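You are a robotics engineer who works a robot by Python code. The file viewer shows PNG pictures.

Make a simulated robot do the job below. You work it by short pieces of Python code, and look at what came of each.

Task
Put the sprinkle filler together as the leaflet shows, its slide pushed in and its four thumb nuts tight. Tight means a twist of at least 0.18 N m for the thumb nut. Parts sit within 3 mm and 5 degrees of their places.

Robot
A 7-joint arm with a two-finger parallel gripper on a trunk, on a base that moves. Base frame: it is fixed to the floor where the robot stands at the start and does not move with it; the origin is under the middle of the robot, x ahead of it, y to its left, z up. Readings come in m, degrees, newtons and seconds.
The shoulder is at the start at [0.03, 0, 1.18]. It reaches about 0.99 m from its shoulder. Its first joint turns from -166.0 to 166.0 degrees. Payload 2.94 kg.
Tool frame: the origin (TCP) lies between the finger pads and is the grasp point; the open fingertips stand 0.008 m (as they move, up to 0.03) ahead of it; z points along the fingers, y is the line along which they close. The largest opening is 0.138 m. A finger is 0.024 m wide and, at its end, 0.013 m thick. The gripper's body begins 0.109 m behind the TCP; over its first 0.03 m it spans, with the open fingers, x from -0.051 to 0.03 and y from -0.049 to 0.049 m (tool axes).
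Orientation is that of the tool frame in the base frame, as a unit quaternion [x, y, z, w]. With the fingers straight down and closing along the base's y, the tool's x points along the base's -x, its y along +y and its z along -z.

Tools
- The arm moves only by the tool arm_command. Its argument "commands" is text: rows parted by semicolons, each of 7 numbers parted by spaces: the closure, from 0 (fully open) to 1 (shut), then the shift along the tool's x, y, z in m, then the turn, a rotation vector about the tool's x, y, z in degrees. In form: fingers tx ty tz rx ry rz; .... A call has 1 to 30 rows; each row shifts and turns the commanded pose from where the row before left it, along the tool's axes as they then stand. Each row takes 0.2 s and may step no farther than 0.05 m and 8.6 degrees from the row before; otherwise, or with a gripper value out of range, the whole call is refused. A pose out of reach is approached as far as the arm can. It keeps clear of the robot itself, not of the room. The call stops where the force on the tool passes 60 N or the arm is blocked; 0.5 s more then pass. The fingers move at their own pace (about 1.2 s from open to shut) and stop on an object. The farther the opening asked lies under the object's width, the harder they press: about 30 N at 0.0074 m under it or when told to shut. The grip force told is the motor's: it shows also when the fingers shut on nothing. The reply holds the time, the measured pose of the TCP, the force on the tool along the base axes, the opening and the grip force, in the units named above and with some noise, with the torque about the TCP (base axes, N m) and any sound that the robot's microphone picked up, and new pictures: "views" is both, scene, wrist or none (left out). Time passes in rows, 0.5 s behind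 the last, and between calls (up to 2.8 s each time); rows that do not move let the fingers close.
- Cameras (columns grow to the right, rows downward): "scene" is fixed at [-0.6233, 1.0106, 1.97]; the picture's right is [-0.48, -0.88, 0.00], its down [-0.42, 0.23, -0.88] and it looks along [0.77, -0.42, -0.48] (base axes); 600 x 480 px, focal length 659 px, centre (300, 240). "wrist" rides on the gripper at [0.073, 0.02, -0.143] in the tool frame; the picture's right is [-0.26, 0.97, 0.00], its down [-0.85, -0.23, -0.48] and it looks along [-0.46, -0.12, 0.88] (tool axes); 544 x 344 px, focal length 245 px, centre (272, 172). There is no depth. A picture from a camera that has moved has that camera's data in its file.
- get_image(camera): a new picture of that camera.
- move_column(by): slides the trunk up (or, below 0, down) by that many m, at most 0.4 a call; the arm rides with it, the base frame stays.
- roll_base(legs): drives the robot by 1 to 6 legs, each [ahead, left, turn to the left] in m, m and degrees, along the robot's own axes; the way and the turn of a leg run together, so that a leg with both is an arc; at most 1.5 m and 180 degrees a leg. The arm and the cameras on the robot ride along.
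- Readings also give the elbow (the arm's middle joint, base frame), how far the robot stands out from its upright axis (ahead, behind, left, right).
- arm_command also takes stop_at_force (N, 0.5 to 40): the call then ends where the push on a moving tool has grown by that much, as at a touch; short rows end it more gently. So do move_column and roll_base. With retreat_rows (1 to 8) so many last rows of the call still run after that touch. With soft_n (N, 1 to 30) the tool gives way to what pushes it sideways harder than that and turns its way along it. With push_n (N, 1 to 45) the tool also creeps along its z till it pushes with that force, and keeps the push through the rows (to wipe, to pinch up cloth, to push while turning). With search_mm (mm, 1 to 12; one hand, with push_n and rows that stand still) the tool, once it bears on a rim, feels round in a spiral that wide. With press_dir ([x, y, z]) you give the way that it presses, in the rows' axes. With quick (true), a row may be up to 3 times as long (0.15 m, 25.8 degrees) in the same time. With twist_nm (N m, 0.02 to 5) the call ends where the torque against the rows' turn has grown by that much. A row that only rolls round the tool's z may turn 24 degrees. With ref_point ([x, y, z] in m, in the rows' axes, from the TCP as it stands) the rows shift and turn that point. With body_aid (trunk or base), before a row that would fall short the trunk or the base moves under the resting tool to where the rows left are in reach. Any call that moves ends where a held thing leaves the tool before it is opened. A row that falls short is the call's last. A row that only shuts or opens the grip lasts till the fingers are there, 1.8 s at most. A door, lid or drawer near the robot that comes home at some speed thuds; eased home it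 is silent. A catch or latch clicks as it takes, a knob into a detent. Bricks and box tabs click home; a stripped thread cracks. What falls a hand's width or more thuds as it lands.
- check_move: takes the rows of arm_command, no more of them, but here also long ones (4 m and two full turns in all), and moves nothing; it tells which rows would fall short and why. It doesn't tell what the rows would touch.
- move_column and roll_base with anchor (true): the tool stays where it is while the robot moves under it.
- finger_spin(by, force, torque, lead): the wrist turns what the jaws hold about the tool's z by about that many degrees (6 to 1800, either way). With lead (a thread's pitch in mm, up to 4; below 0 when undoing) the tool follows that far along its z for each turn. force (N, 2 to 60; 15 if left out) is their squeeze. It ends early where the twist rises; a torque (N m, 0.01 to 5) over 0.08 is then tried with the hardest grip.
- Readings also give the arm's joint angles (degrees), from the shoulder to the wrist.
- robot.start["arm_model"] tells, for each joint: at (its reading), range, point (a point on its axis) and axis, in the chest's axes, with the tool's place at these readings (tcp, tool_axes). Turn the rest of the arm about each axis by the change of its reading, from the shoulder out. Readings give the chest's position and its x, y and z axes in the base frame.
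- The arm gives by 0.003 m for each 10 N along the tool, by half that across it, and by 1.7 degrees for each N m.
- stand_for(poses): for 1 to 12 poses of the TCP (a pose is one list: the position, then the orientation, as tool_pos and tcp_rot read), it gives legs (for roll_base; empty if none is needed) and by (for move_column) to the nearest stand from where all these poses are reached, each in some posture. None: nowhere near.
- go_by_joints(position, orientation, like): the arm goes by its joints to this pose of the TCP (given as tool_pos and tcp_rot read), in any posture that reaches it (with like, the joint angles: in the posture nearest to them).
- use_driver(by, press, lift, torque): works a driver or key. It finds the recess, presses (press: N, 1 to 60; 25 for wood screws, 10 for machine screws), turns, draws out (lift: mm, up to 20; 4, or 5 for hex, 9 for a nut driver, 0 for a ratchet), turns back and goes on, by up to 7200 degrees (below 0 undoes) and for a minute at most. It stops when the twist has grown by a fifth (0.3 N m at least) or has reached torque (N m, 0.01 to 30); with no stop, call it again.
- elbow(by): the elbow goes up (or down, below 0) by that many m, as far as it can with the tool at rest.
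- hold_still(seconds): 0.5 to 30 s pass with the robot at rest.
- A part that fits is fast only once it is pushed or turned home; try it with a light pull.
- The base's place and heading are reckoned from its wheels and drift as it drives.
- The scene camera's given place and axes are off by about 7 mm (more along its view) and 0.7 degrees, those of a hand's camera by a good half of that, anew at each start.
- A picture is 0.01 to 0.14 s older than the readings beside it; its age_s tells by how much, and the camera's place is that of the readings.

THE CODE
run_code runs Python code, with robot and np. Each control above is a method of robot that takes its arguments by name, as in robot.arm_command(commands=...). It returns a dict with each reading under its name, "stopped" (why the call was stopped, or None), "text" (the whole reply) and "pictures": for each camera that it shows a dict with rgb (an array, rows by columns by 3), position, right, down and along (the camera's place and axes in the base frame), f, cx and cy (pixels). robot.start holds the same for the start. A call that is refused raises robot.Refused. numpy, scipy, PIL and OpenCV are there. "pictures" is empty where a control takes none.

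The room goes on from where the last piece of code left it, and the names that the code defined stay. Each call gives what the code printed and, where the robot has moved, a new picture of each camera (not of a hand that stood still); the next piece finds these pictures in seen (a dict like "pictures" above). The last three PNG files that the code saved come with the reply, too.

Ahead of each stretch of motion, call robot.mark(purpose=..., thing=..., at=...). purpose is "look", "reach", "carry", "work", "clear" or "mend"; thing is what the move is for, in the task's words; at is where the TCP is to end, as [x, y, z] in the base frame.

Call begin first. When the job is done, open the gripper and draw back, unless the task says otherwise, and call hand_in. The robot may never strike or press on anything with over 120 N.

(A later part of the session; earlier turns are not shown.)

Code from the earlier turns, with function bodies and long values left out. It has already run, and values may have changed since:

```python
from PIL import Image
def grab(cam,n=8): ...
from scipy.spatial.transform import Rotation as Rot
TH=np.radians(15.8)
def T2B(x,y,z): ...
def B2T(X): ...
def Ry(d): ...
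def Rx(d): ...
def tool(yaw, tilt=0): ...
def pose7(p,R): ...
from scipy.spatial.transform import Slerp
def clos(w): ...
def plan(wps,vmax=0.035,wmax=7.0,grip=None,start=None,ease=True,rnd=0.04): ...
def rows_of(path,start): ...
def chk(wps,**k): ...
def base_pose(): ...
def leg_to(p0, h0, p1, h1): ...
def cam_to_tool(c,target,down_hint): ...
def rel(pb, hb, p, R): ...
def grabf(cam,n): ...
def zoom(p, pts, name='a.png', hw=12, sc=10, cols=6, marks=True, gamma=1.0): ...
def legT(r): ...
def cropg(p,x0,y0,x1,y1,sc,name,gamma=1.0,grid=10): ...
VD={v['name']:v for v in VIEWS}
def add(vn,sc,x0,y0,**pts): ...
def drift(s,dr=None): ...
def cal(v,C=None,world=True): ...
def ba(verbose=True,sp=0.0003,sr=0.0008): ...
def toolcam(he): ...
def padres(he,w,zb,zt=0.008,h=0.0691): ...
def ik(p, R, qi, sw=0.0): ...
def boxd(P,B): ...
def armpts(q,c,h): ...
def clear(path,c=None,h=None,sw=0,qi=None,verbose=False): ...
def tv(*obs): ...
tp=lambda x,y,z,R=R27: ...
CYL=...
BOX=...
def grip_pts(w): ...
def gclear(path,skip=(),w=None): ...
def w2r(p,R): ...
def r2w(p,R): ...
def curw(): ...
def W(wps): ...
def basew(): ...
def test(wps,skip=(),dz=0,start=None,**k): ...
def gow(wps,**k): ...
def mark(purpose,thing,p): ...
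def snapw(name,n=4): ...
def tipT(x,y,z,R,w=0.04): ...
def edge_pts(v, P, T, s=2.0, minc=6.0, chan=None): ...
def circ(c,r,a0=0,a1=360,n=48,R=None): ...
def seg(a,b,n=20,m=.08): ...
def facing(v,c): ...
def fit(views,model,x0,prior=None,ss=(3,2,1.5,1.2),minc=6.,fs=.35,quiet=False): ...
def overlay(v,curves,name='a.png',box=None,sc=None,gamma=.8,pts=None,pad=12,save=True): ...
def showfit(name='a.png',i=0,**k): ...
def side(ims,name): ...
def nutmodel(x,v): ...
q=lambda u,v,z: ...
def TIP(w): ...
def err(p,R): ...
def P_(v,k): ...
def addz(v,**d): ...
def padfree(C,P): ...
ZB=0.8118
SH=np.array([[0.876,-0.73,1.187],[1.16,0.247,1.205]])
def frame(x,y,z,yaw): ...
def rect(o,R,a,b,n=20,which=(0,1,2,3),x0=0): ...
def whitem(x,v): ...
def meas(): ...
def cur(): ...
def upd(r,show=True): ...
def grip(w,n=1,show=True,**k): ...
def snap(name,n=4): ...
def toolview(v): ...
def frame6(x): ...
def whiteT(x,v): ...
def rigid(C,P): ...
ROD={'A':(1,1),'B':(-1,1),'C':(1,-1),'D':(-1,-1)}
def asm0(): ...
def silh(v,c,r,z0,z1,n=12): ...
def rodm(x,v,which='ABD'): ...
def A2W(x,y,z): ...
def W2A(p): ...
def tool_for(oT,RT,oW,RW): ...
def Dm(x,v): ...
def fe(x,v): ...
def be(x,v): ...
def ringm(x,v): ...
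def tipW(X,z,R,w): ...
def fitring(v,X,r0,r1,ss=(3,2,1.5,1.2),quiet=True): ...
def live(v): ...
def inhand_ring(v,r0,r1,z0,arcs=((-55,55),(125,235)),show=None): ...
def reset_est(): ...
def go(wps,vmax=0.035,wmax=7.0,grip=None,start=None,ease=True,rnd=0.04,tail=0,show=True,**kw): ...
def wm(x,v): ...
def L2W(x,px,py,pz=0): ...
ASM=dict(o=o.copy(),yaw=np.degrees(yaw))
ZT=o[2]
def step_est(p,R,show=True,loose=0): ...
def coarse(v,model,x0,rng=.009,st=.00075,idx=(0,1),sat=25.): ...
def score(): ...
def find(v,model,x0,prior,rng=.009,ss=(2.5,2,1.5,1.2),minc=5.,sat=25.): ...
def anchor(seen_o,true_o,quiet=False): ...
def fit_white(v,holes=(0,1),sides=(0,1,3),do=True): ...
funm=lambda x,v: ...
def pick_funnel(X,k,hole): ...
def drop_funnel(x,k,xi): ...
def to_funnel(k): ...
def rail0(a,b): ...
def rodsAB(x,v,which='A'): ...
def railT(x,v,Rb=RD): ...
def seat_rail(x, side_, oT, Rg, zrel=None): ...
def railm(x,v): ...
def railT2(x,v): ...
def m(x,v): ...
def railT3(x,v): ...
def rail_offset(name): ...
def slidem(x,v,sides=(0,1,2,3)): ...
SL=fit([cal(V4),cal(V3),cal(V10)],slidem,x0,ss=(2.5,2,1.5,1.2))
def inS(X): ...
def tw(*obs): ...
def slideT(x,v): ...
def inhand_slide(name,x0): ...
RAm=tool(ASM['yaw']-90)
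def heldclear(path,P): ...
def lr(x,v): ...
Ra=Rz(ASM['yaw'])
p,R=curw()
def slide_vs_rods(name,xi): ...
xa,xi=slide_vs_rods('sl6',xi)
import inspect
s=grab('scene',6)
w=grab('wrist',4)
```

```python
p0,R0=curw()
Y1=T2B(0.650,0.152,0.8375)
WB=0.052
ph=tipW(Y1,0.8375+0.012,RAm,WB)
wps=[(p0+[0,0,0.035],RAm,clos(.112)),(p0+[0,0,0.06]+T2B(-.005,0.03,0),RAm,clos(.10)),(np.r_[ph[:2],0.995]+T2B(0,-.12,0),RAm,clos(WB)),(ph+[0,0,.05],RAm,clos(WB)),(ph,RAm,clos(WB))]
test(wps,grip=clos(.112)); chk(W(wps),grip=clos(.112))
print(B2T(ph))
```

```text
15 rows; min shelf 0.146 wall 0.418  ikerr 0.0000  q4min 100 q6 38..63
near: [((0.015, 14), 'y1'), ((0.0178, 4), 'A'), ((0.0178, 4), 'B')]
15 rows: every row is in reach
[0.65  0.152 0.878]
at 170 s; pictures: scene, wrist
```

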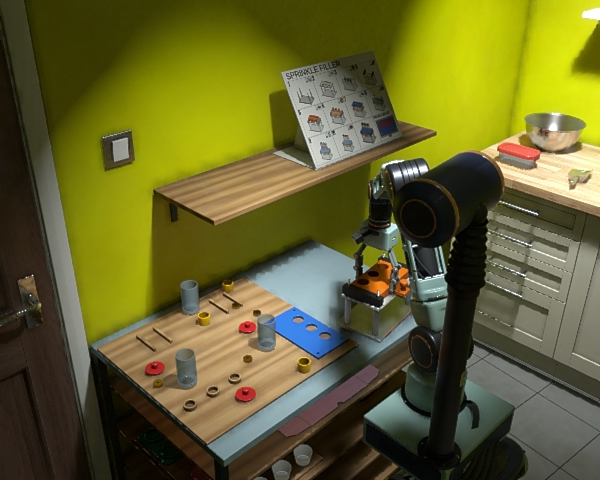

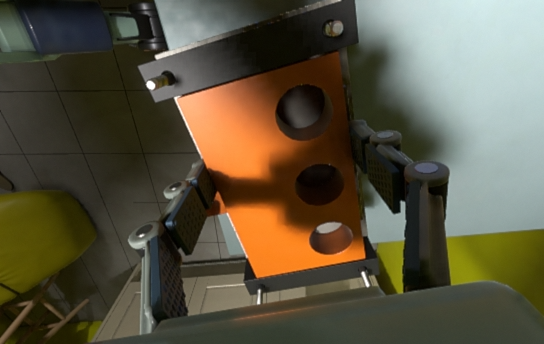

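```python
mark('clear','orange slide',p0+[0,0,.035])
grip(.111)
v=snapw('sl7',4);l=live(v)
x,sc=find(l,lambda x,v:slidem(np.r_[x,SL[4:]],v,sides=(0,1,3)),[*A2W(0.0015,0,.941),np.radians(ASM['yaw'])],[.005,.005,.002,.01]);print(sc,W2A(x[:3]),np.degrees(x[3]))
showfit('a.png')
mark('reach','yellow bushing',ph)
wps=[(p0+[0,0,0.04],RAm,clos(.111)),(p0+[0,0,0.065]+T2B(-.005,0.03,0),RAm,clos(.10)),(np.r_[ph[:2],1.0]+T2B(0,-.12,0),RAm,clos(WB)),(ph+[0,0,.05],RAm,clos(WB)),(ph,RAm,clos(WB))]
r=gow(wps)
v=snapw('y1h',4);l=live(v)
def bushm(x,v):
    c=np.array(x[:3]);f=facing(v,c)
    return [circ(c,x[3],n=40),circ(c,x[4],n=30)]+silh(v,c,x[3],ZB+.002,c[2]-.001,8)+[circ([c[0],c[1],c[2]-x[5]],x[3],f-60,f+60,12)]
x,sc=find(l,bushm,[*Y1,.017,.013,.026],[.005,.005,.002,.002,.003,.003],ss=(4,3,2,1.5,1.2));print(sc,B2T(x[:3]),x[3:])
showfit('b.png',pad=25)
```

```text
t 170.7 T [ 0.6769 -0.1643  0.9501] F [-0.04, 0.09, -0.28] M [0.02, 0.01, -0.01] open 0.1109 gf 0.1 q [ 15  24 -24 102  12  56  38] | stopped: None
0.7272727272727273 [-0.     -0.0001  0.944 ] 24.278695380623695
t 174.2 T [0.654  0.1529 0.8789] F [0.8, -0.2, -0.5] M [0.01, 0.05, 0.01] open 0.0515 gf 0.0 q [-16  17  -9 126   4  38  86] | stopped: None
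    innov T mm [-0.1  0.3  0.5] deg [-0.08 -0.18 -0.05]
0.5510204081632653 [0.649  0.1497 0.8375] [0.0158 0.0159 0.0308]
at 174 s; pictures: scene, wrist, a.png, b.png
```

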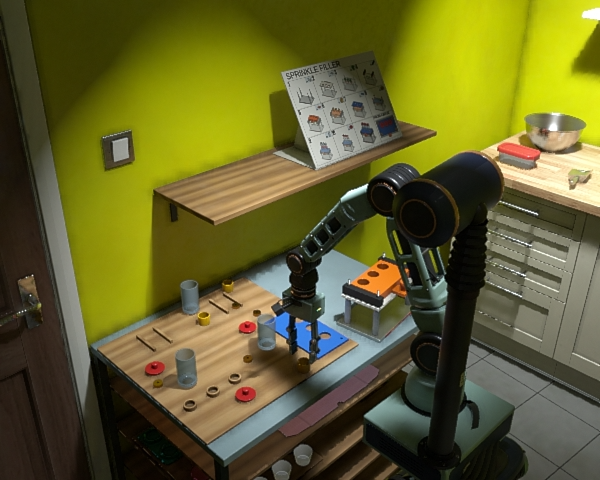

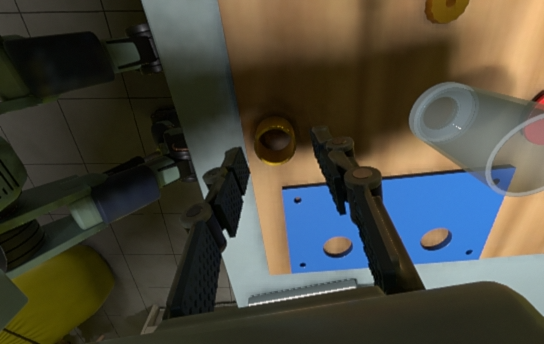

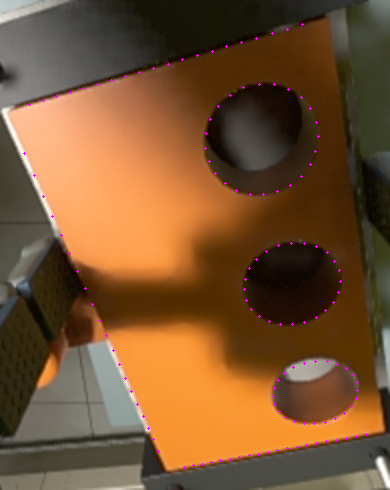

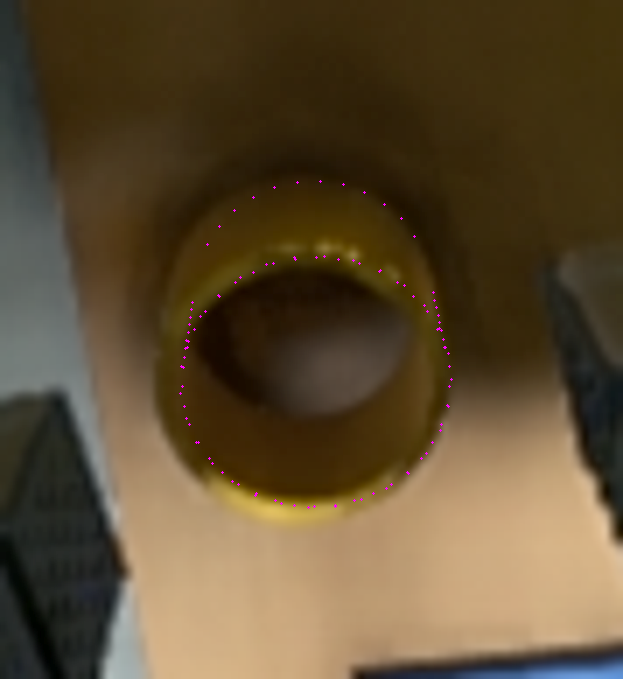

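```python
def bushm(x,v):
    c=np.array(x[:3]);f=facing(v,c)
    return [circ(c,x[3],f+70,f+290,n=30),circ(c,x[4],f-80,f+80,n=20)]+silh(v,c,x[3],c[2]-x[5]+.002,c[2]-.001,8)+[circ([c[0],c[1],c[2]-x[5]],x[3],f-60,f+60,12)]
x,sc=find(l,bushm,[*Y1,.0172,.0145,.026],[.005,.005,.002,.0005,.001,.002],ss=(2,1.5,1.2),minc=3);print(sc,B2T(x[:3]),x[3:])
showfit('b.png',pad=25,gamma=.5)
print(B2T(curw()[0]))
```

```text
0.8333333333333334 [0.6473 0.1499 0.8381] [0.0174 0.0149 0.0275]
[0.65   0.1521 0.8781]
at 174 s; pictures: b.png
```

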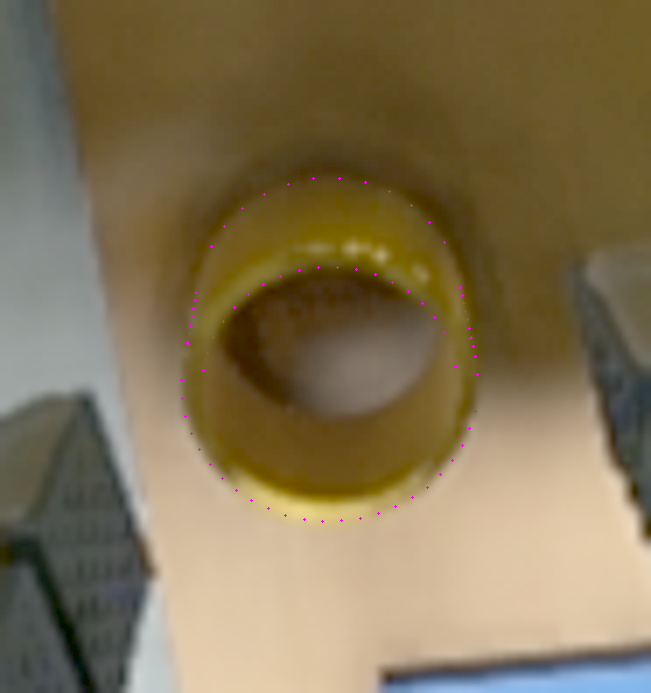

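```python
Y1=x[:3].copy()
pg=tipW(Y1,0.8375-0.0135,RAm,.034)
mark('reach','yellow bushing',pg)
r=gow([(pg+[0,0,.014],RAm,clos(.048)),(pg,RAm,clos(.046))],vmax=.02)
grip(.0295)
v=snapw('g_y1',4)
def inhand_b(v,z0,show=None,R0=np.eye(3),x0=0):
    tv=toolview(v)
    def m(x,v):
        R=Rot.from_rotvec([x[3],x[4],0]).as_matrix()@R0
        return [circ(x[:3],r,a,b,24,R=R) for r in(.0174,.0149) for a,b in ((-55,55),(125,235))]
    x=fit([tv],m,[x0,0,z0,0,0],prior=[.01,.003,.002,.02,.05],ss=(2,1.5,1.2),minc=3);print('in hand mm',x[:3]*1e3,'tilt',np.degrees(x[3:]),score())
    if show: showfit(show,pad=25,gamma=.5)
    return x
xh=inhand_b(v,TIP(.034)-.0135,'b.png')
```

```text
t 175.3 T [0.6506 0.1501 0.8536] F [0.1, 0.3, -0.3] M [-0.02, 0.0, -0.01] open 0.0463 gf 0.1 q [-15  20  -8 127   5  34  84] | stopped: None
    innov T mm [ 0.1  0.7 -0.1] deg [-0.    0.1  -0.15]
t 176.4 T [0.6511 0.1512 0.8536] F [0.17, -0.13, 0.37] M [-0.02, -0.02, -0.03] open 0.034 gf 14.5 q [-15  20  -8 127   5  34  84] | stopped: None
fit n=92/96 med 0.20 px in hand mm [ 0.705  -0.0774 13.8622] tilt [0.3252 1.4692] 0.625
at 176 s; pictures: scene, wrist, b.png
```

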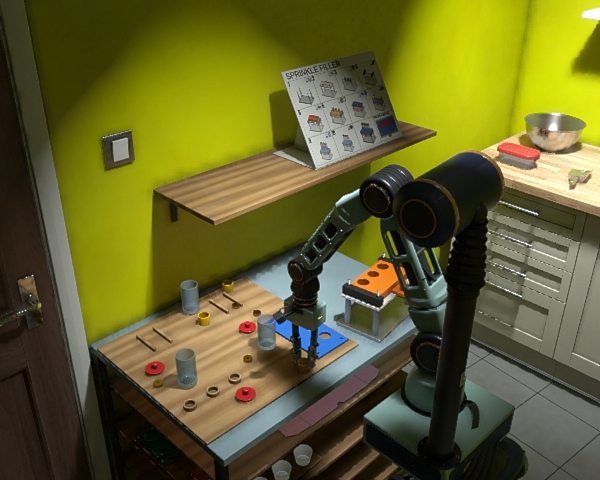

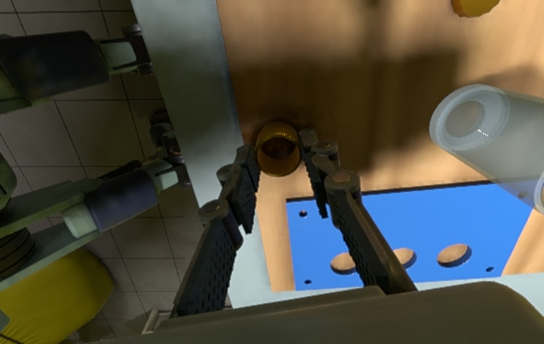

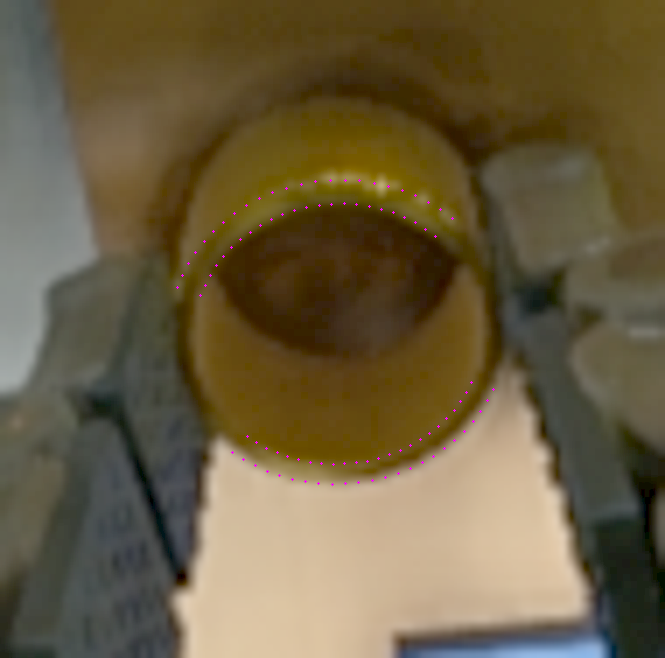

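```python
CYL.pop('y1',None)
ZS=0.9415
HB=.026
zb=TIP(.034)-.0135+HB
p0,_=curw()
pt=A2W(0.0243,-0.055,ZS+.006+zb)
wps=[(p0+[0,0,.06],RAm),(np.r_[p0[:2],1.02]+T2B(0,-.09,0),RAm),(np.r_[pt[:2],1.02]+Ra@[0,.03,0],RAm),(pt,RAm)]
test(wps)
mark('carry','yellow bushing',pt-[0,0,.016])
r=gow(wps,rnd=.03)
v=snapw('h_y1',4);l=live(v)
xh=inhand_b(v,TIP(.034)-.0135,'b.png')
def slm(x,v,holes=(0,1),sides=(0,1,2)):
    o,R=frame(*x[:4]);return rect(o,R,SL[4],SL[5],24,which=sides)+[circ(o+R@[SL[6],k*.055,0],SL[7],n=30) for k in holes]
x,sc=find(l,slm,[*A2W(0.0005,0,ZS),np.radians(ASM['yaw'])],[.005,.005,.002,.01]);print(sc,W2A(x[:3]),np.degrees(x[3]))
showfit('a.png',pad=30)
```

```text
17 rows; min shelf 0.109 wall 0.382  ikerr 0.0000  q4min 81 q6 36..69
near: []
t 180.3 T [ 0.7137 -0.2414  0.9889] F [0.2, 0.3, -0.3] M [-0.01, -0.01, -0.02] open 0.034 gf 14.4 q [ 23  33 -24  81  14  69  33] | stopped: None
    innov T mm [ 0.8  0.1 -0.7] deg [ 0.1   0.12 -0.12]
fit n=92/96 med 0.09 px in hand mm [ 0.6873  0.0036 13.639 ] tilt [-0.3417  0.3487] 0.875
0.4090909090909091 [ 0.0003 -0.0018  0.9441] 24.5823334185012
at 180 s; pictures: scene, wrist, b.png, a.png
```

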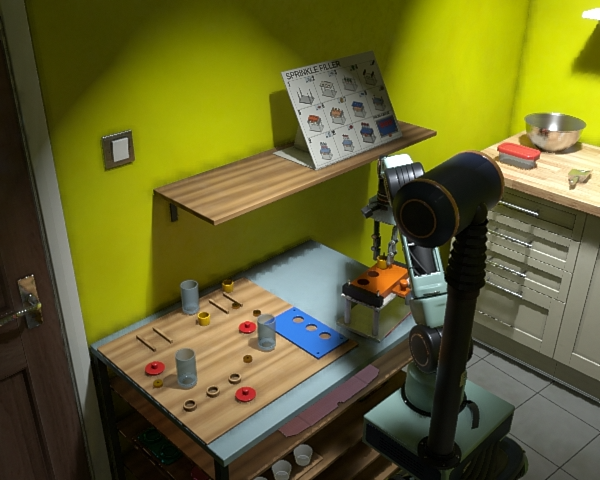

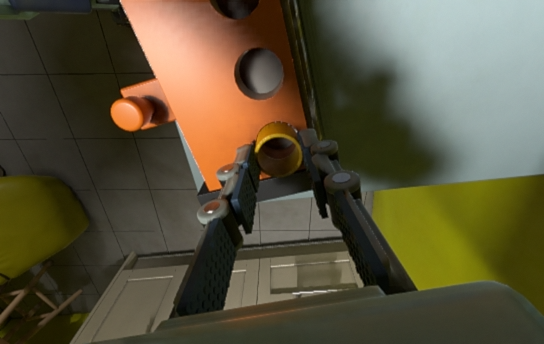

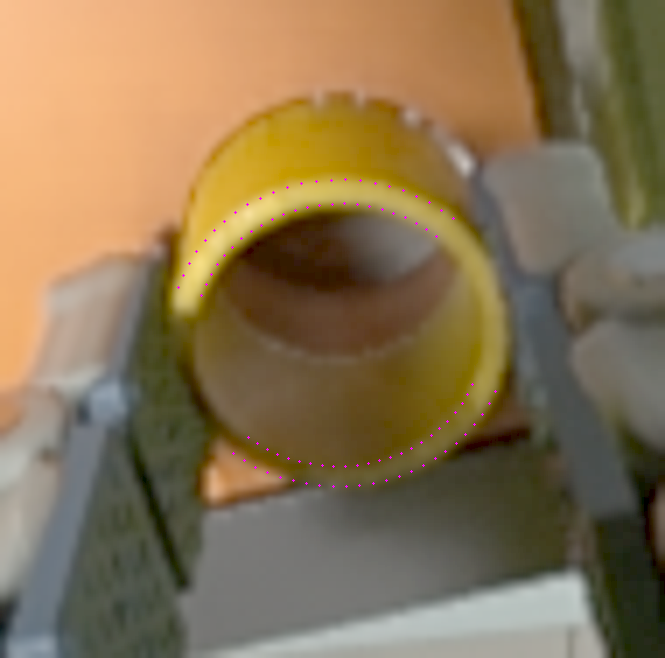

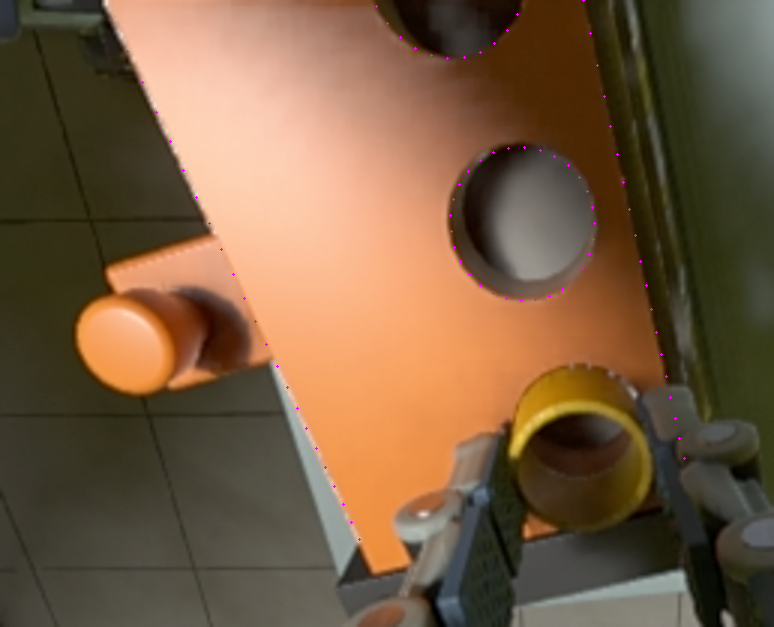

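```python
def slm2(x,v):
    o,R=frame(*x[:4]);P=lambda a,b:o+R@[a,b,0];a=SL[4]/2;b=SL[5]/2
    return [seg(P(-a,.06),P(-a,.02),10),seg(P(-a,-.02),P(-a,-.07),10),seg(P(a,.06),P(a,-.04),20),seg(P(-a,-b),P(-a+.012,-b),4),seg(P(.014,-b),P(.026,-b),5)]+[circ(P(x[5],0),x[4],n=40),circ(P(x[5],.055),x[4],180+30,360-10,n=20,R=R)]
x=fit([l],slm2,[*A2W(0.0003,-.001,ZS+.001),np.radians(24.4),.018,SL[6]],prior=[.005,.005,.003,.01,.001,.001],ss=(2.5,2,1.5,1.2));print(score(),W2A(x[:3]),np.degrees(x[3]),x[4:])
showfit('a.png',pad=20)
p,R=curw();hole=L2W(x,x[5],-.055);print('hole',W2A(hole),'bush top',W2A(p+R@xh[:3]),'bottom',W2A(p+R@(xh[:3]+[0,0,HB])))
```

```text
fit n=98/109 med 0.16 px 0.7798165137614679 [ 0.0002 -0.0011  0.9446] 24.371115358873432 [0.0181 0.024 ]
hole [ 0.0244 -0.056   0.9446] bush top [ 0.0245 -0.0543  0.9756] bottom [ 0.0245 -0.0543  0.9496]
at 180 s; pictures: a.png
```

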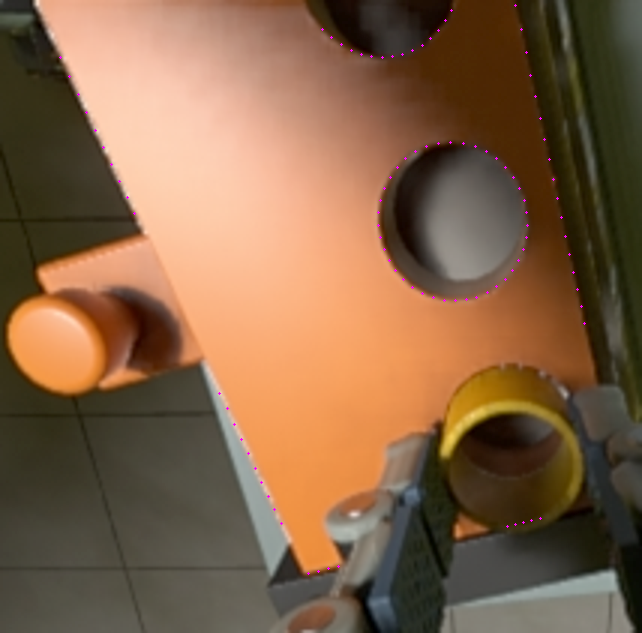

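```python
d=hole-(p+R@xh[:3]);d[2]=0
pa=np.r_[(p+d)[:2],p[2]-.002];pe=np.r_[pa[:2],ZS+.002+TIP(.034)]
mark('carry','yellow bushing',pe)
r=gow([(pa,RAm),(pe,RAm)],vmax=.005,stop_at_force=4,rnd=.001)
err(pe,RAm)
v=snapw('i_y1',4);xh=inhand_b(v,TIP(.034)-.0135,'b.png')
```

```text
t 181.9 T [ 0.7132 -0.2415  0.9709] F [0.1, 0.4, -0.1] M [0.0, 0.03, -0.04] open 0.034 gf 14.5 q [ 23  34 -24  82  14  67  33] | stopped: None
    innov T mm [-1.   0.3 -1.7] deg [ 0.02  0.08 -0.09]
   err T mm [-0.0315  0.0108 -0.0567] deg [ 0.0013  0.0043 -0.0053]
fit n=96/96 med 0.12 px in hand mm [ 0.8861  0.1091 13.2086] tilt [-0.1164  0.3312] 0.9166666666666666
at 182 s; pictures: scene, wrist, b.png
```

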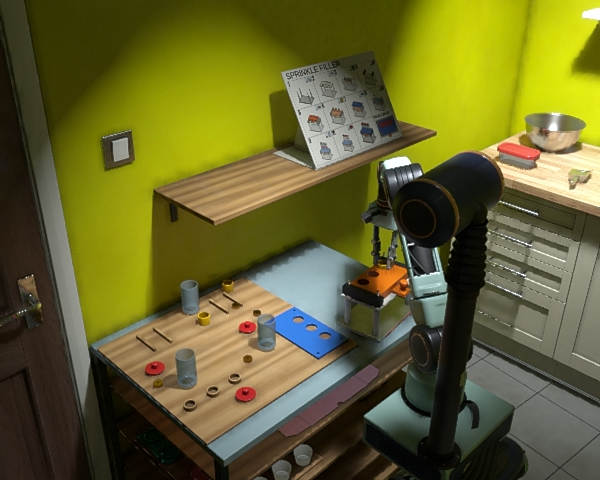

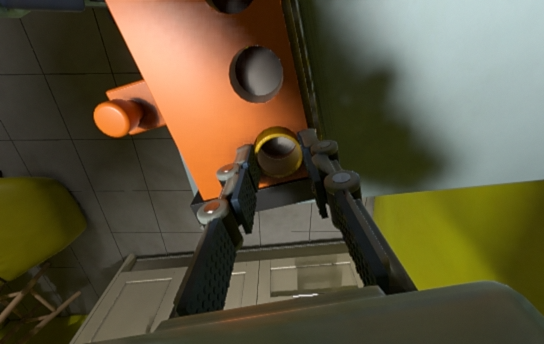

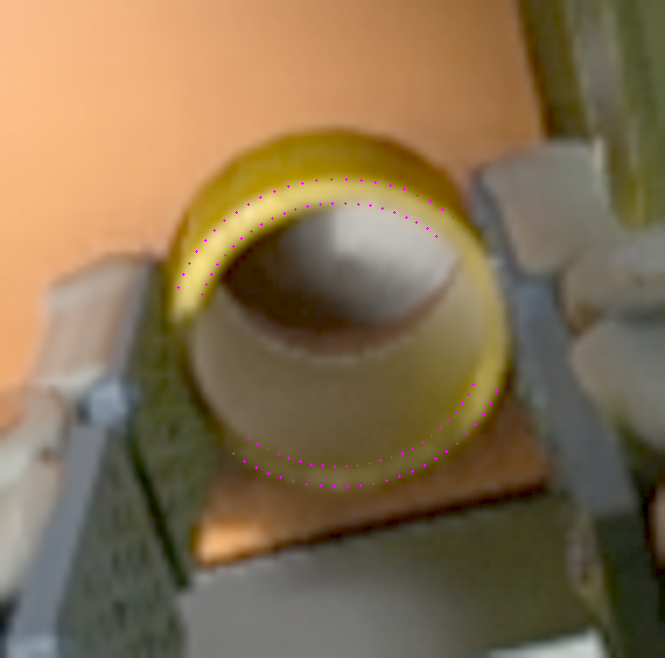

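```python
mark('clear','yellow bushing',pe+[0,0,.03])
grip(.046)
v=snapw('d_y1',4);l=live(v)
cropg(v,200,30,360,220,5,'a.png',gamma=.7)
def bush_pose(top,R,tilt,w=.034,dep=.014):
    # tool pose so that the upright axis meets the finger end near its lower corner, dep under the top
    xo=min(.007,.0005*tilt)
    return np.asarray(top)-[0,0,dep]-R@np.array([xo,0,TIP(w)])
p0,_=curw()
for nm,Y in (('y2',T2B(1.0067,.2097,.8375)),('y3',T2B(1.0956,.0456,.8375))):
  for yaw in (TH,TH+8):
    for t in (15,20,25,30,35):
        R=tool(yaw,t);pg=bush_pose(Y,R,t)
        print(nm,round(yaw),t,end=': ');test([(pg+[0,0,.03],R,clos(.05)),(pg,R,clos(.05))],skip=(nm,),start=(pg+[0,0,.06]+T2B(-.06,0,0),R),grip=clos(.05))
```

```text
t 182.5 T [ 0.7131 -0.2416  0.9709] F [-0.23, -0.21, -0.28] M [-0.03, -0.03, -0.01] open 0.0466 gf 0.1 q [ 23  34 -24  82  14  67  33] | stopped: None
y2 0 15: 5 rows; min shelf -0.019 wall 0.107  ikerr 0.0000  q4min 49 q6 52..58
near: [((0.0111, 4), 'board')]
y2 0 20: 5 rows; min shelf -0.013 wall 0.119  ikerr 0.0000  q4min 59 q6 44..48
near: [((0.0107, 4), 'board')]
y2 0 25: 5 rows; min shelf 0.005 wall 0.132  ikerr 0.0000  q4min 67 q6 37..40
near: [((0.0103, 4), 'board')]
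y2 0 30: 5 rows; min shelf 0.020 wall 0.145  ikerr 0.0000  q4min 74 q6 30..33
near: [((0.0099, 4), 'board')]
y2 0 35: 5 rows; min shelf 0.040 wall 0.157  ikerr 0.0000  q4min 80 q6 25..27
near: [((0.0095, 4), 'board')]
y2 8 15: 5 rows; min shelf -0.018 wall 0.113  ikerr 0.0000  q4min 51 q6 51..56
near: [((0.0111, 4), 'board')]
y2 8 20: 5 rows; min shelf -0.010 wall 0.126  ikerr 0.0000  q4min 61 q6 42..46
near: [((0.0107, 4), 'board')]
y2 8 25: 5 rows; min shelf 0.008 wall 0.139  ikerr 0.0000  q4min 70 q6 34..37
near: [((0.0103, 4), 'board')]
y2 8 30: 5 rows; min shelf 0.025 wall 0.152  ikerr 0.0000  q4min 77 q6 26..28
near: [((0.0099, 4), 'board')]
y2 8 35: 5 rows; min shelf 0.045 wall 0.165  ikerr 0.0000  q4min 83 q6 19..21
near: [((0.0095, 4), 'board')]
y3 0 15: 5 rows; min shelf -0.025 wall 0.047  ikerr 0.0220  q4min 11 q6 70..76
near: [((0.0111, 4), 'board'), ((0.0166, 4), 'sR'), ((0.0218, 3), 'wall')]
y3 0 20: 5 rows; min shelf -0.030 wall 0.041  ikerr 0.0080  q4min 11 q6 56..70
near: [((0.0107, 4), 'board'), ((0.0167, 4), 'sR')]
y3 0 25: 5 rows; min shelf -0.019 wall 0.043  ikerr 0.0000  q4min 31 q6 44..54
near: [((0.0103, 4), 'board'), ((0.0159, 4), 'sR')]
y3 0 30: 5 rows; min shelf -0.006 wall 0.056  ikerr 0.0000  q4min 46 q6 34..41
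near: [((0.0099, 4), 'board'), ((0.0148, 4), 'sR')]
y3 0 35: 5 rows; min shelf 0.013 wall 0.068  ikerr 0.0000  q4min 57 q6 25..30
near: [((0.0095, 4), 'board'), ((0.0137, 4), 'sR')]
y3 8 15: 5 rows; min shelf -0.026 wall 0.053  ikerr 0.0212  q4min 11 q6 70..76
near: [((0.0111, 4), 'board'), ((0.0131, 4), 'sR')]
y3 8 20: 5 rows; min shelf -0.030 wall 0.046  ikerr 0.0069  q4min 11 q6 55..69
near: [((0.0107, 4), 'board'), ((0.0132, 4), 'sR')]
y3 8 25: 5 rows; min shelf -0.020 wall 0.050  ikerr 0.0000  q4min 33 q6 43..52
near: [((0.0103, 4), 'board'), ((0.0133, 4), 'sR')]
y3 8 30: 5 rows; min shelf -0.004 wall 0.063  ikerr 0.0000  q4min 48 q6 33..39
near: [((0.0099, 4), 'board'), ((0.0122, 4), 'sR')]
y3 8 35: 5 rows; min shelf 0.014 wall 0.076  ikerr 0.0000  q4min 58 q6 23..28
near: [((0.0095, 4), 'board'), ((0.0111, 4), 'sR')]
at 183 s; pictures: scene, wrist, a.png
```

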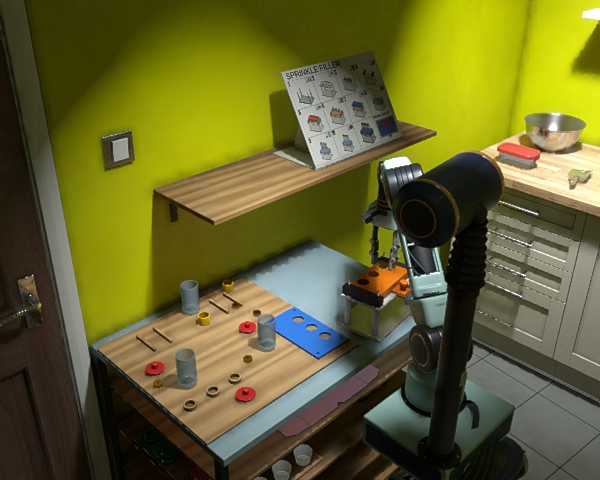

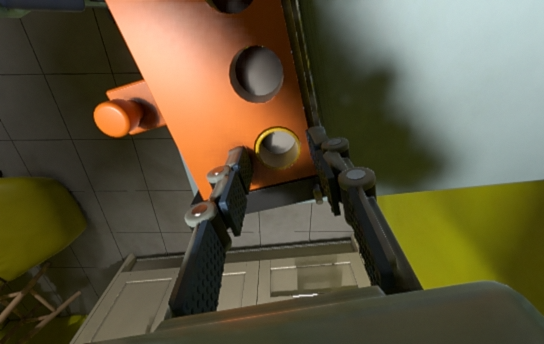

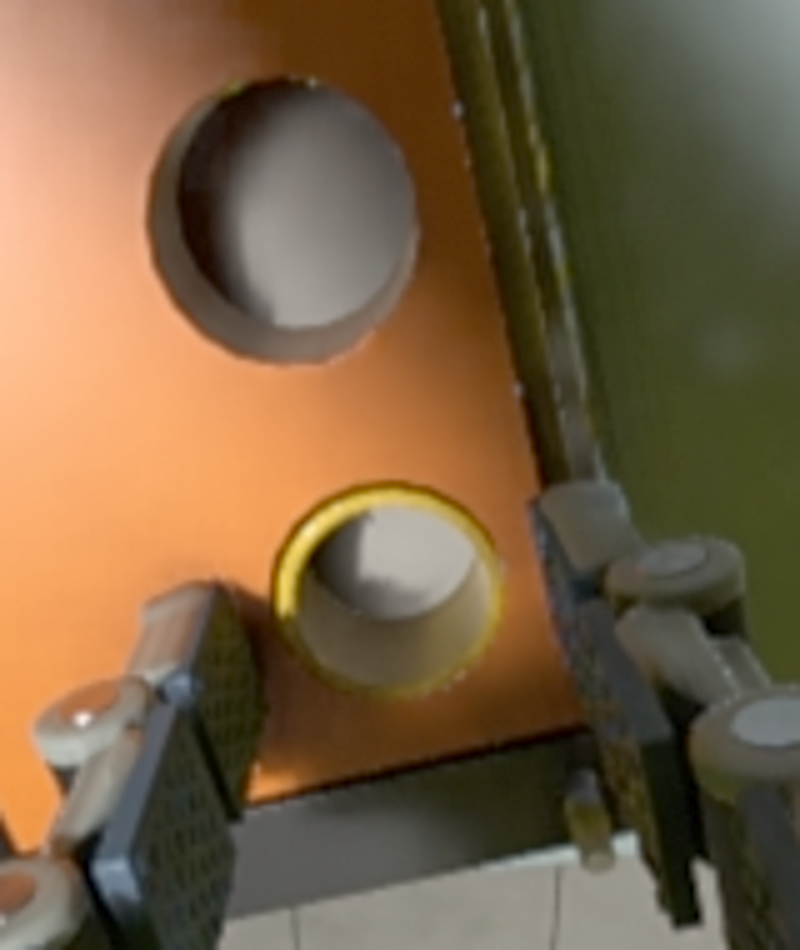

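```python
print(TH)
THd=15.8
for nm,Y in (('y2',T2B(1.0067,.2097,.8375)),('y3',T2B(1.0956,.0456,.8375))):
  for yaw in (10,THd,24):
    for t in (25,30,35,40):
        R=tool(yaw,t);pg=bush_pose(Y,R,t)
        print(nm,round(yaw),t,end=': ');test([(pg+[0,0,.02]+T2B(-.01,0,0),R,clos(.05)),(pg,R,clos(.05))],skip=(nm,),start=(pg+[0,0,.04]+T2B(-.06,0,0),R),grip=clos(.05))
print(SH)
```

```text
0.27576202181510406
y2 10 25: 5 rows; min shelf 0.024 wall 0.141  ikerr 0.0000  q4min 70 q6 31..34
near: [((0.0103, 4), 'board')]
y2 10 30: 5 rows; min shelf 0.041 wall 0.154  ikerr 0.0000  q4min 77 q6 23..25
near: [((0.0099, 4), 'board')]
y2 10 35: 5 rows; min shelf 0.057 wall 0.167  ikerr 0.0000  q4min 83 q6 16..18
near: [((0.0095, 4), 'board')]
y2 10 40: 5 rows; min shelf 0.074 wall 0.179  ikerr 0.0000  q4min 89 q6 13..13
near: [((0.0091, 4), 'board')]
y2 16 25: 5 rows; min shelf 0.026 wall 0.146  ikerr 0.0000  q4min 71 q6 29..32
near: [((0.0103, 4), 'board')]
y2 16 30: 5 rows; min shelf 0.045 wall 0.159  ikerr 0.0000  q4min 78 q6 21..23
near: [((0.0099, 4), 'board')]
y2 16 35: 5 rows; min shelf 0.061 wall 0.172  ikerr 0.0000  q4min 84 q6 13..15
near: [((0.0095, 4), 'board')]
y2 16 40: 5 rows; min shelf 0.076 wall 0.185  ikerr 0.0000  q4min 90 q6 8..8
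near: [((0.0091, 4), 'board')]
y2 24 25: 5 rows; min shelf 0.026 wall 0.139  ikerr 0.0000  q4min 72 q6 28..32
near: [((0.0103, 4), 'board')]
y2 24 30: 5 rows; min shelf 0.046 wall 0.152  ikerr 0.0000  q4min 79 q6 19..22
near: [((0.0099, 4), 'board')]
y2 24 35: 5 rows; min shelf 0.069 wall 0.164  ikerr 0.0000  q4min 85 q6 10..12
near: [((0.0095, 4), 'board')]
y2 24 40: 5 rows; min shelf 0.093 wall 0.177  ikerr 0.0000  q4min 91 q6 1..3
near: [((0.0091, 4), 'board'), ((0.0236, 4), 't2')]
y3 10 25: 5 rows; min shelf -0.003 wall 0.052  ikerr 0.0000  q4min 34 q6 41..50
near: [((0.0103, 4), 'board'), ((0.0118, 3), 'sR')]
y3 10 30: 5 rows; min shelf 0.010 wall 0.065  ikerr 0.0000  q4min 48 q6 30..37
near: [((0.0099, 4), 'board'), ((0.0116, 3), 'sR')]
y3 10 35: 5 rows; min shelf 0.027 wall 0.078  ikerr 0.0000  q4min 59 q6 20..26
near: [((0.0095, 4), 'board'), ((0.0107, 4), 'sR')]
y3 10 40: 5 rows; min shelf 0.044 wall 0.090  ikerr 0.0000  q4min 66 q6 11..15
near: [((0.0091, 4), 'board'), ((0.0095, 4), 'sR')]
y3 16 25: 5 rows; min shelf -0.003 wall 0.057  ikerr 0.0000  q4min 33 q6 41..51
near: [((0.01, 4), 'sR'), ((0.0103, 4), 'board')]
y3 16 30: 5 rows; min shelf 0.010 wall 0.070  ikerr 0.0000  q4min 48 q6 31..37
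near: [((0.0099, 3), 'sR'), ((0.0099, 4), 'board')]
y3 16 35: 5 rows; min shelf 0.027 wall 0.083  ikerr 0.0000  q4min 58 q6 21..26
near: [((0.0095, 4), 'board'), ((0.0095, 4), 'sR')]
y3 16 40: 5 rows; min shelf 0.045 wall 0.096  ikerr 0.0000  q4min 66 q6 12..16
near: [((0.0084, 4), 'sR'), ((0.0091, 4), 'board')]
y3 24 25: 5 rows; min shelf -0.003 wall 0.050  ikerr 0.0000  q4min 31 q6 42..53
near: [((0.0045, 4), 'sR'), ((0.0103, 4), 'board')]
y3 24 30: 5 rows; min shelf 0.010 wall 0.063  ikerr 0.0000  q4min 46 q6 33..39
near: [((0.0047, 4), 'sR'), ((0.0099, 4), 'board')]
y3 24 35: 5 rows; min shelf 0.027 wall 0.076  ikerr 0.0000  q4min 57 q6 24..29
near: [((0.0049, 4), 'sR'), ((0.0095, 4), 'board')]
y3 24 40: 5 rows; min shelf 0.045 wall 0.088  ikerr 0.0000  q4min 64 q6 17..20
near: [((0.0051, 4), 'sR'), ((0.0091, 4), 'board')]
[[ 0.876 -0.73   1.187]
 [ 1.16   0.247  1.205]]
at 183 s; pictures: none, as the robot has not moved
```

```python
R2=tool(20,28);Y2=T2B(1.0067,.2097,.8375)
pg=bush_pose(Y2,R2,28)
ph=pg+[0,0,.026]+T2B(-.012,0,0)
def mixR(A,B,t): return Slerp([0,1],Rot.from_matrix([A,B]))(t).as_matrix()
p0,R0=curw()
wps=[(p0+[0,0,.04],RAm,clos(.046)),(T2B(.80,-.02,1.0),mixR(RAm,R2,.65),clos(.052)),(T2B(.915,.17,.935),R2,clos(.052)),(ph,R2,clos(.052))]
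o=test(wps);chk(W(wps));print(np.round(o[:,0],3))
```

```text
21 rows; min shelf 0.029 wall 0.162  ikerr 0.0000  q4min 79 q6 25..70
near: [((0.0169, 20), 'y2')]
21 rows: every row is in reach
[0.11  0.106 0.098 0.09  0.083 0.078 0.073 0.068 0.065 0.063 0.06  0.052 0.046 0.045 0.047 0.047 0.04  0.036 0.029 0.031 0.033]
at 183 s; pictures: scene, wrist
```

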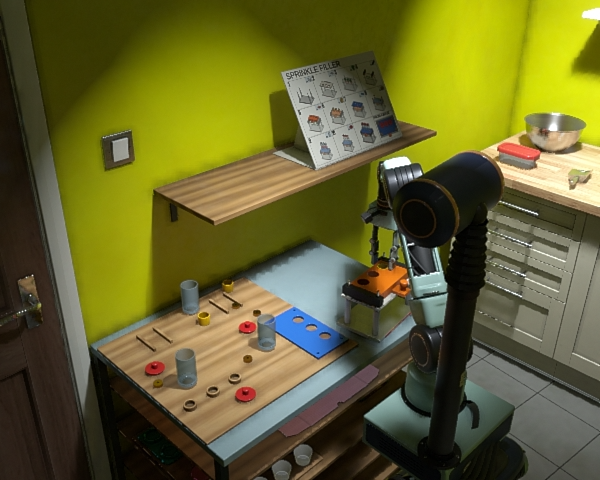

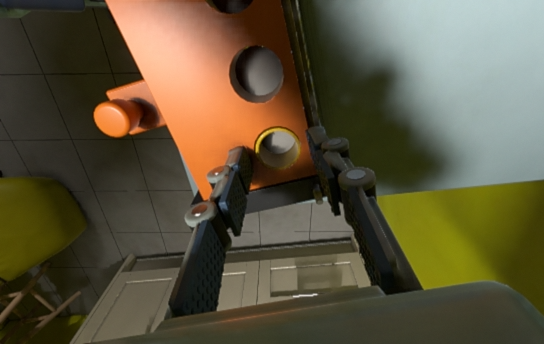

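```python
mark('reach','yellow bushing',pg)
r=gow(wps)
v=snapw('y2h',4);l=live(v)
x,sc=find(l,bushm,[*Y2,.0174,.0149,.0265],[.005,.005,.002,.0003,.0005,.001],ss=(2,1.5,1.2),minc=3);print(sc,B2T(x[:3]),x[3:])
showfit('b.png',pad=25,gamma=.6)
```

```text
t 187.2 T [0.9892 0.2138 0.8785] F [-0.4, 0.5, 0.1] M [0.02, 0.0, -0.01] open 0.0515 gf 0.1 q [-11  47  -2  78  -2  27   7] | stopped: None
    innov T mm [-0.1  1.1  0.6] deg [0.03 0.11 0.13]
0.8076923076923077 [1.0027 0.2106 0.8387] [0.0176 0.015  0.0267]
at 187 s; pictures: scene, wrist, b.png
```

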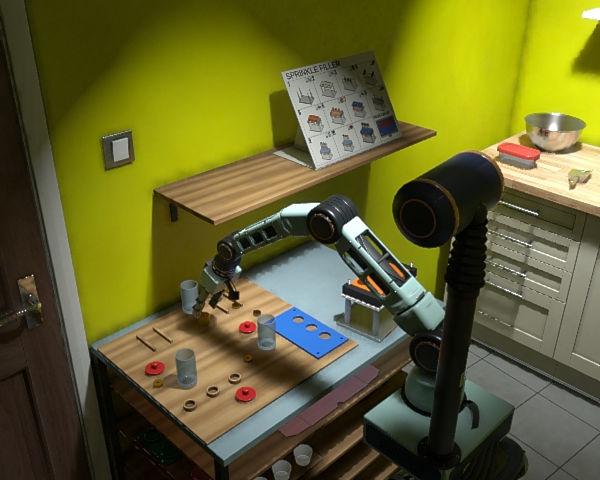

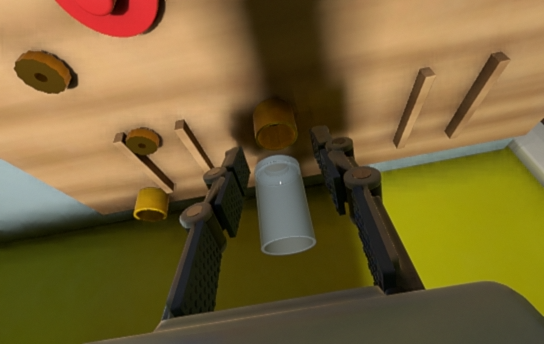

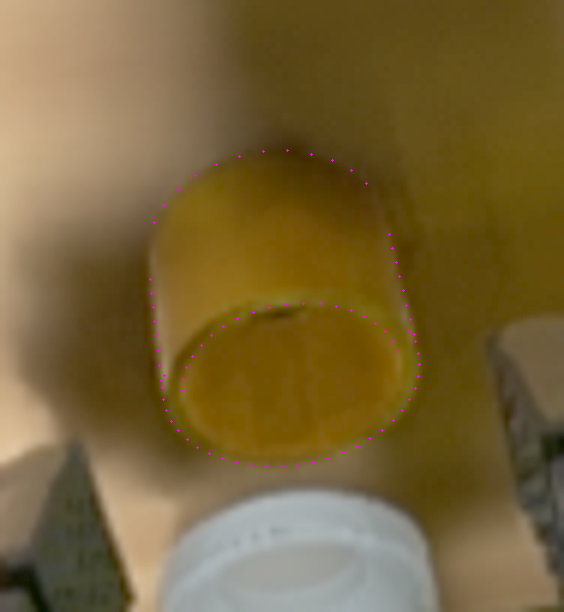

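```python
def along_to_z(v,X,z):
    d=X-v['position'];return v['position']+d*(z-v['position'][2])/d[2]
Y2=along_to_z(l,x[:3],.8375);print(B2T(Y2))
pg=bush_pose(Y2,R2,28)
mark('reach','yellow bushing',pg)
r=gow([(pg+[0,0,.011]+T2B(-.004,0,0),R2,clos(.048)),(pg,R2,clos(.046))],vmax=.02)
grip(.029)
v=snapw('g_y2',4)
def inhand_c(v,x0,Rrel,show=None,pr=(.004,.003,.003,.03,.03)):
    # upright bushing in the tool frame; Rrel: its axes in the tool frame
    tv=toolview(v)
    def m(x,v):
        Q=Rot.from_rotvec([x[3],x[4],0]).as_matrix()@Rrel;c=np.array(x[:3]);d=Q.T@(v['position']-c);f=np.degrees(np.arctan2(d[1],d[0]));a=np.degrees(np.arccos(.0174/np.hypot(*d[:2])))
        out=[circ(c,.0174,f+125,f+235,16,R=Q),circ(c,.0174,f-55,f+55,16,R=Q),circ(c,.0149,f-60,f+60,16,R=Q),circ(c,.0149,f+125,f+235,16,R=Q),circ(c-Q[:,2]*.0265,.0174,f-70,f+70,20,R=Q)]
        return out
    x=fit([tv],m,[*x0,0,0],prior=list(pr),ss=(3,2,1.5,1.2),minc=3);print('in hand mm',x[:3]*1e3,'tilt',np.degrees(x[3:]),score())
    if show: showfit(show,pad=25,gamma=.6)
    return x
p,R=curw();xh=inhand_c(v,R.T@(Y2-p),R.T,'b.png');print('expected',R.T@(Y2-p)*1e3)
```

```text
[1.004  0.2106 0.8375]
t 188.2 T [0.9989 0.2135 0.8518] F [0.8, -0.2, 0.2] M [0.03, -0.04, -0.02] open 0.0465 gf 0.0 q [-11  50  -2  77  -2  26   7] | stopped: None
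    innov T mm [-0.7 -0.3 -0.5] deg [-0.03  0.05  0.1 ]
t 189.4 T [0.9992 0.2138 0.8521] F [0.32, 0.27, 0.07] M [-0.01, 0.01, 0.0] open 0.0349 gf 17.9 q [-11  50  -2  76  -2  26   7] | stopped: None
fit n=69/84 med 0.21 px in hand mm [ 1.264   0.3225 12.0025] tilt [-0.3504  0.8349] 0.6190476190476191
expected [ 0.395   0.0087 17.0391]
at 189 s; pictures: scene, wrist, b.png
```

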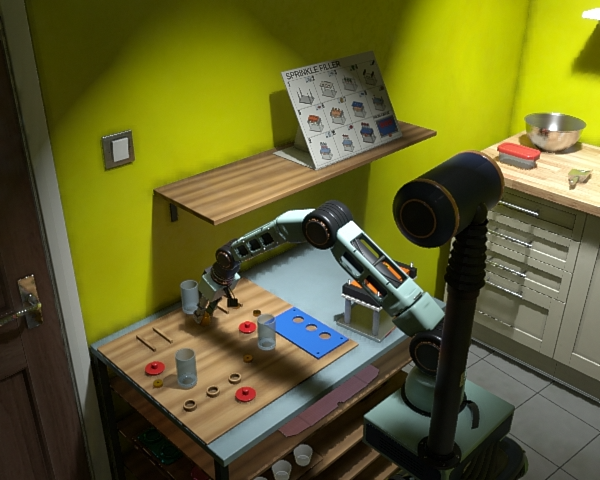

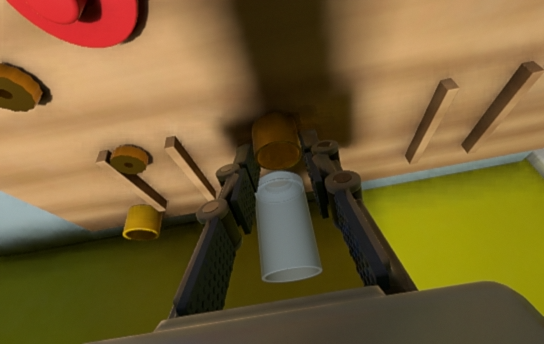

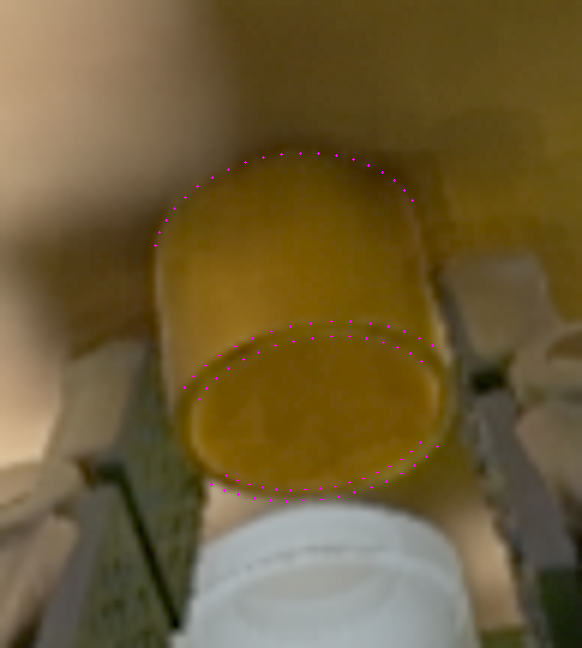

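```python
CYL.pop('y2',None)
p0,R0=curw();oT=np.array([.001,0,.015])
top=A2W(0.0243,0,ZS+.008+.0265)
pt=top-R2@oT
wps=[(p0+[0,0,.025]+T2B(-.01,0,0),R2),(T2B(.915,.15,.94),R2),(T2B(.80,0.0,1.015),R2),(np.r_[pt[:2],1.02]+Ra@[0.005,.04,0],R2),(pt,R2)]
o=test(wps);
path,_=plan(wps,start=(p0,R0));P=np.vstack([circ(oT-R2.T[:,2]*h,.0175,n=12,R=R2.T)[0] for h in (0,.0265)]);heldclear(path,P)
if o[:,0].min()>.02:
    mark('carry','yellow bushing',pt-[0,0,.016])
    r=gow(wps,rnd=.03)
    v=snapw('h_y2',4);l=live(v)
    xh=inhand_c(v,oT,R2.T,'b.png')
```

```text
19 rows; min shelf 0.029 wall 0.158  ikerr 0.0000  q4min 78 q6 25..40
near: [((0.0216, 0), 'board')]
held near: [((0.0167, 14), 'A')]
t 193.7 T [ 0.6987 -0.1873  0.9877] F [-0.2, 0.5, -0.2] M [0.0, 0.03, 0.0] open 0.0349 gf 17.7 q [ 48  14   2 114  34  39 -75] | stopped: None
    innov T mm [-0.  -0.  -1.8] deg [-0.04  0.01  0.17]
fit n=71/84 med 0.19 px in hand mm [ 1.4811  0.2261 12.1436] tilt [0.1891 1.1934] 0.7857142857142857
at 194 s; pictures: scene, wrist, b.png
```

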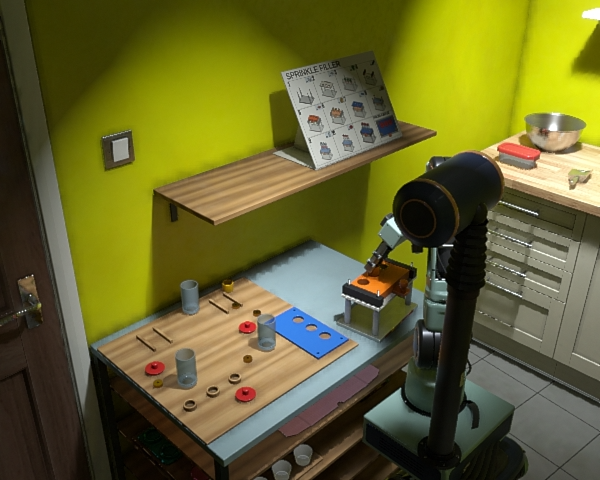

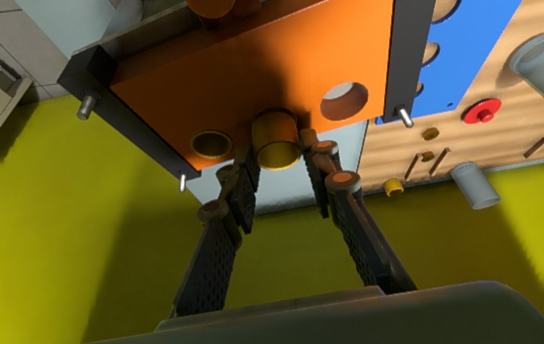

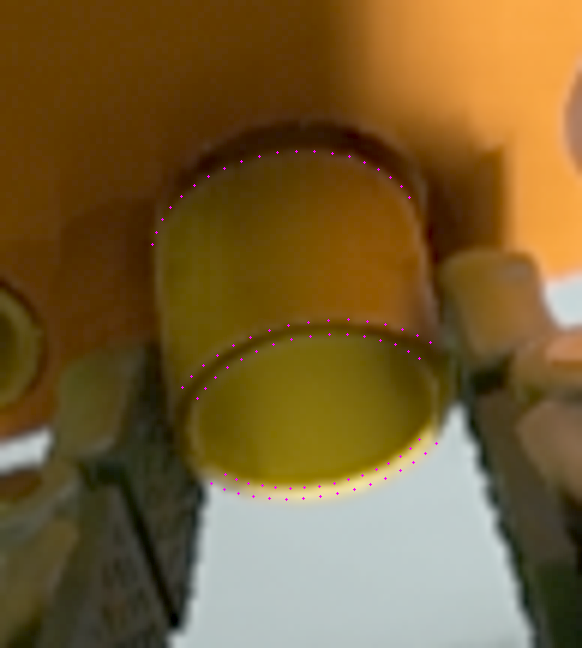

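```python
def slm3(x,v):
    o,R=frame(*x[:4]);P=lambda a,b:o+R@[a,b,0];a=SL[4]/2;b=SL[5]/2
    return [seg(P(-a,.084),P(-a,.025),14),seg(P(-a,-.025),P(-a,-.084),14),seg(P(a,.084),P(a,.04),10),seg(P(-a,-b),P(a,-b),16),seg(P(-a,b),P(a,b),16)]+[circ(P(.024,.055),x[4],n=40),circ(P(.024,-.055),x[4],n=30),circ(P(.024,0),x[4],125,235,n=14,R=R)]
x,sc=find(l,slm3,[*A2W(0.0003,0,ZS+.001),np.radians(24.3),.0181],[.005,.005,.003,.01,.0005],minc=3);print(sc,W2A(x[:3]),np.degrees(x[3]),x[4:])
showfit('a.png',pad=10,gamma=.6)
p,R=curw();hole=L2W(x,.024,0);print('hole',W2A(hole),'bush top',W2A(p+R@xh[:3]))
# the rings of bushing 1 against the slide in the same plane
v1=live(VD['d_y1'])
def m(x,v):
    o,R=frame(*x[:4]);P=lambda a,b:o+R@[a,b,0];a=SL[4]/2
    return [seg(P(-a,.04),P(-a,.02),6),seg(P(-a,-.02),P(-a,-.07),10),seg(P(a,.05),P(a,-.04),20),circ(P(.024,0),x[4],n=40),circ(P(.024,.055),x[4],220,310,n=12,R=R),circ(P(x[7],x[8]),x[5],n=30),circ(P(x[7],x[8]),x[6],n=30)]
y=fit([v1],m,[*A2W(0.0003,-.001,.9445),np.radians(24.3),.0181,.0174,.0149,.024,-.055],prior=[.005,.005,.003,.01,.001,.001,.001,.001,.001],ss=(1.5,1.2,1.));print(W2A(y[:3]),y[4:]*1e3);showfit('c.png')
```

```text
0.7727272727272727 [0.0002 0.0012 0.9454] 24.185252501464667 [0.018]
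hole [0.0242 0.0012 0.9454] bush top [0.0225 0.0004 0.9779]
fit n=140/148 med 0.14 px [-0.0002 -0.001   0.945 ] [ 18.1762  17.464   15.1901  24.1977 -56.0035]
at 194 s; pictures: a.png, c.png
```

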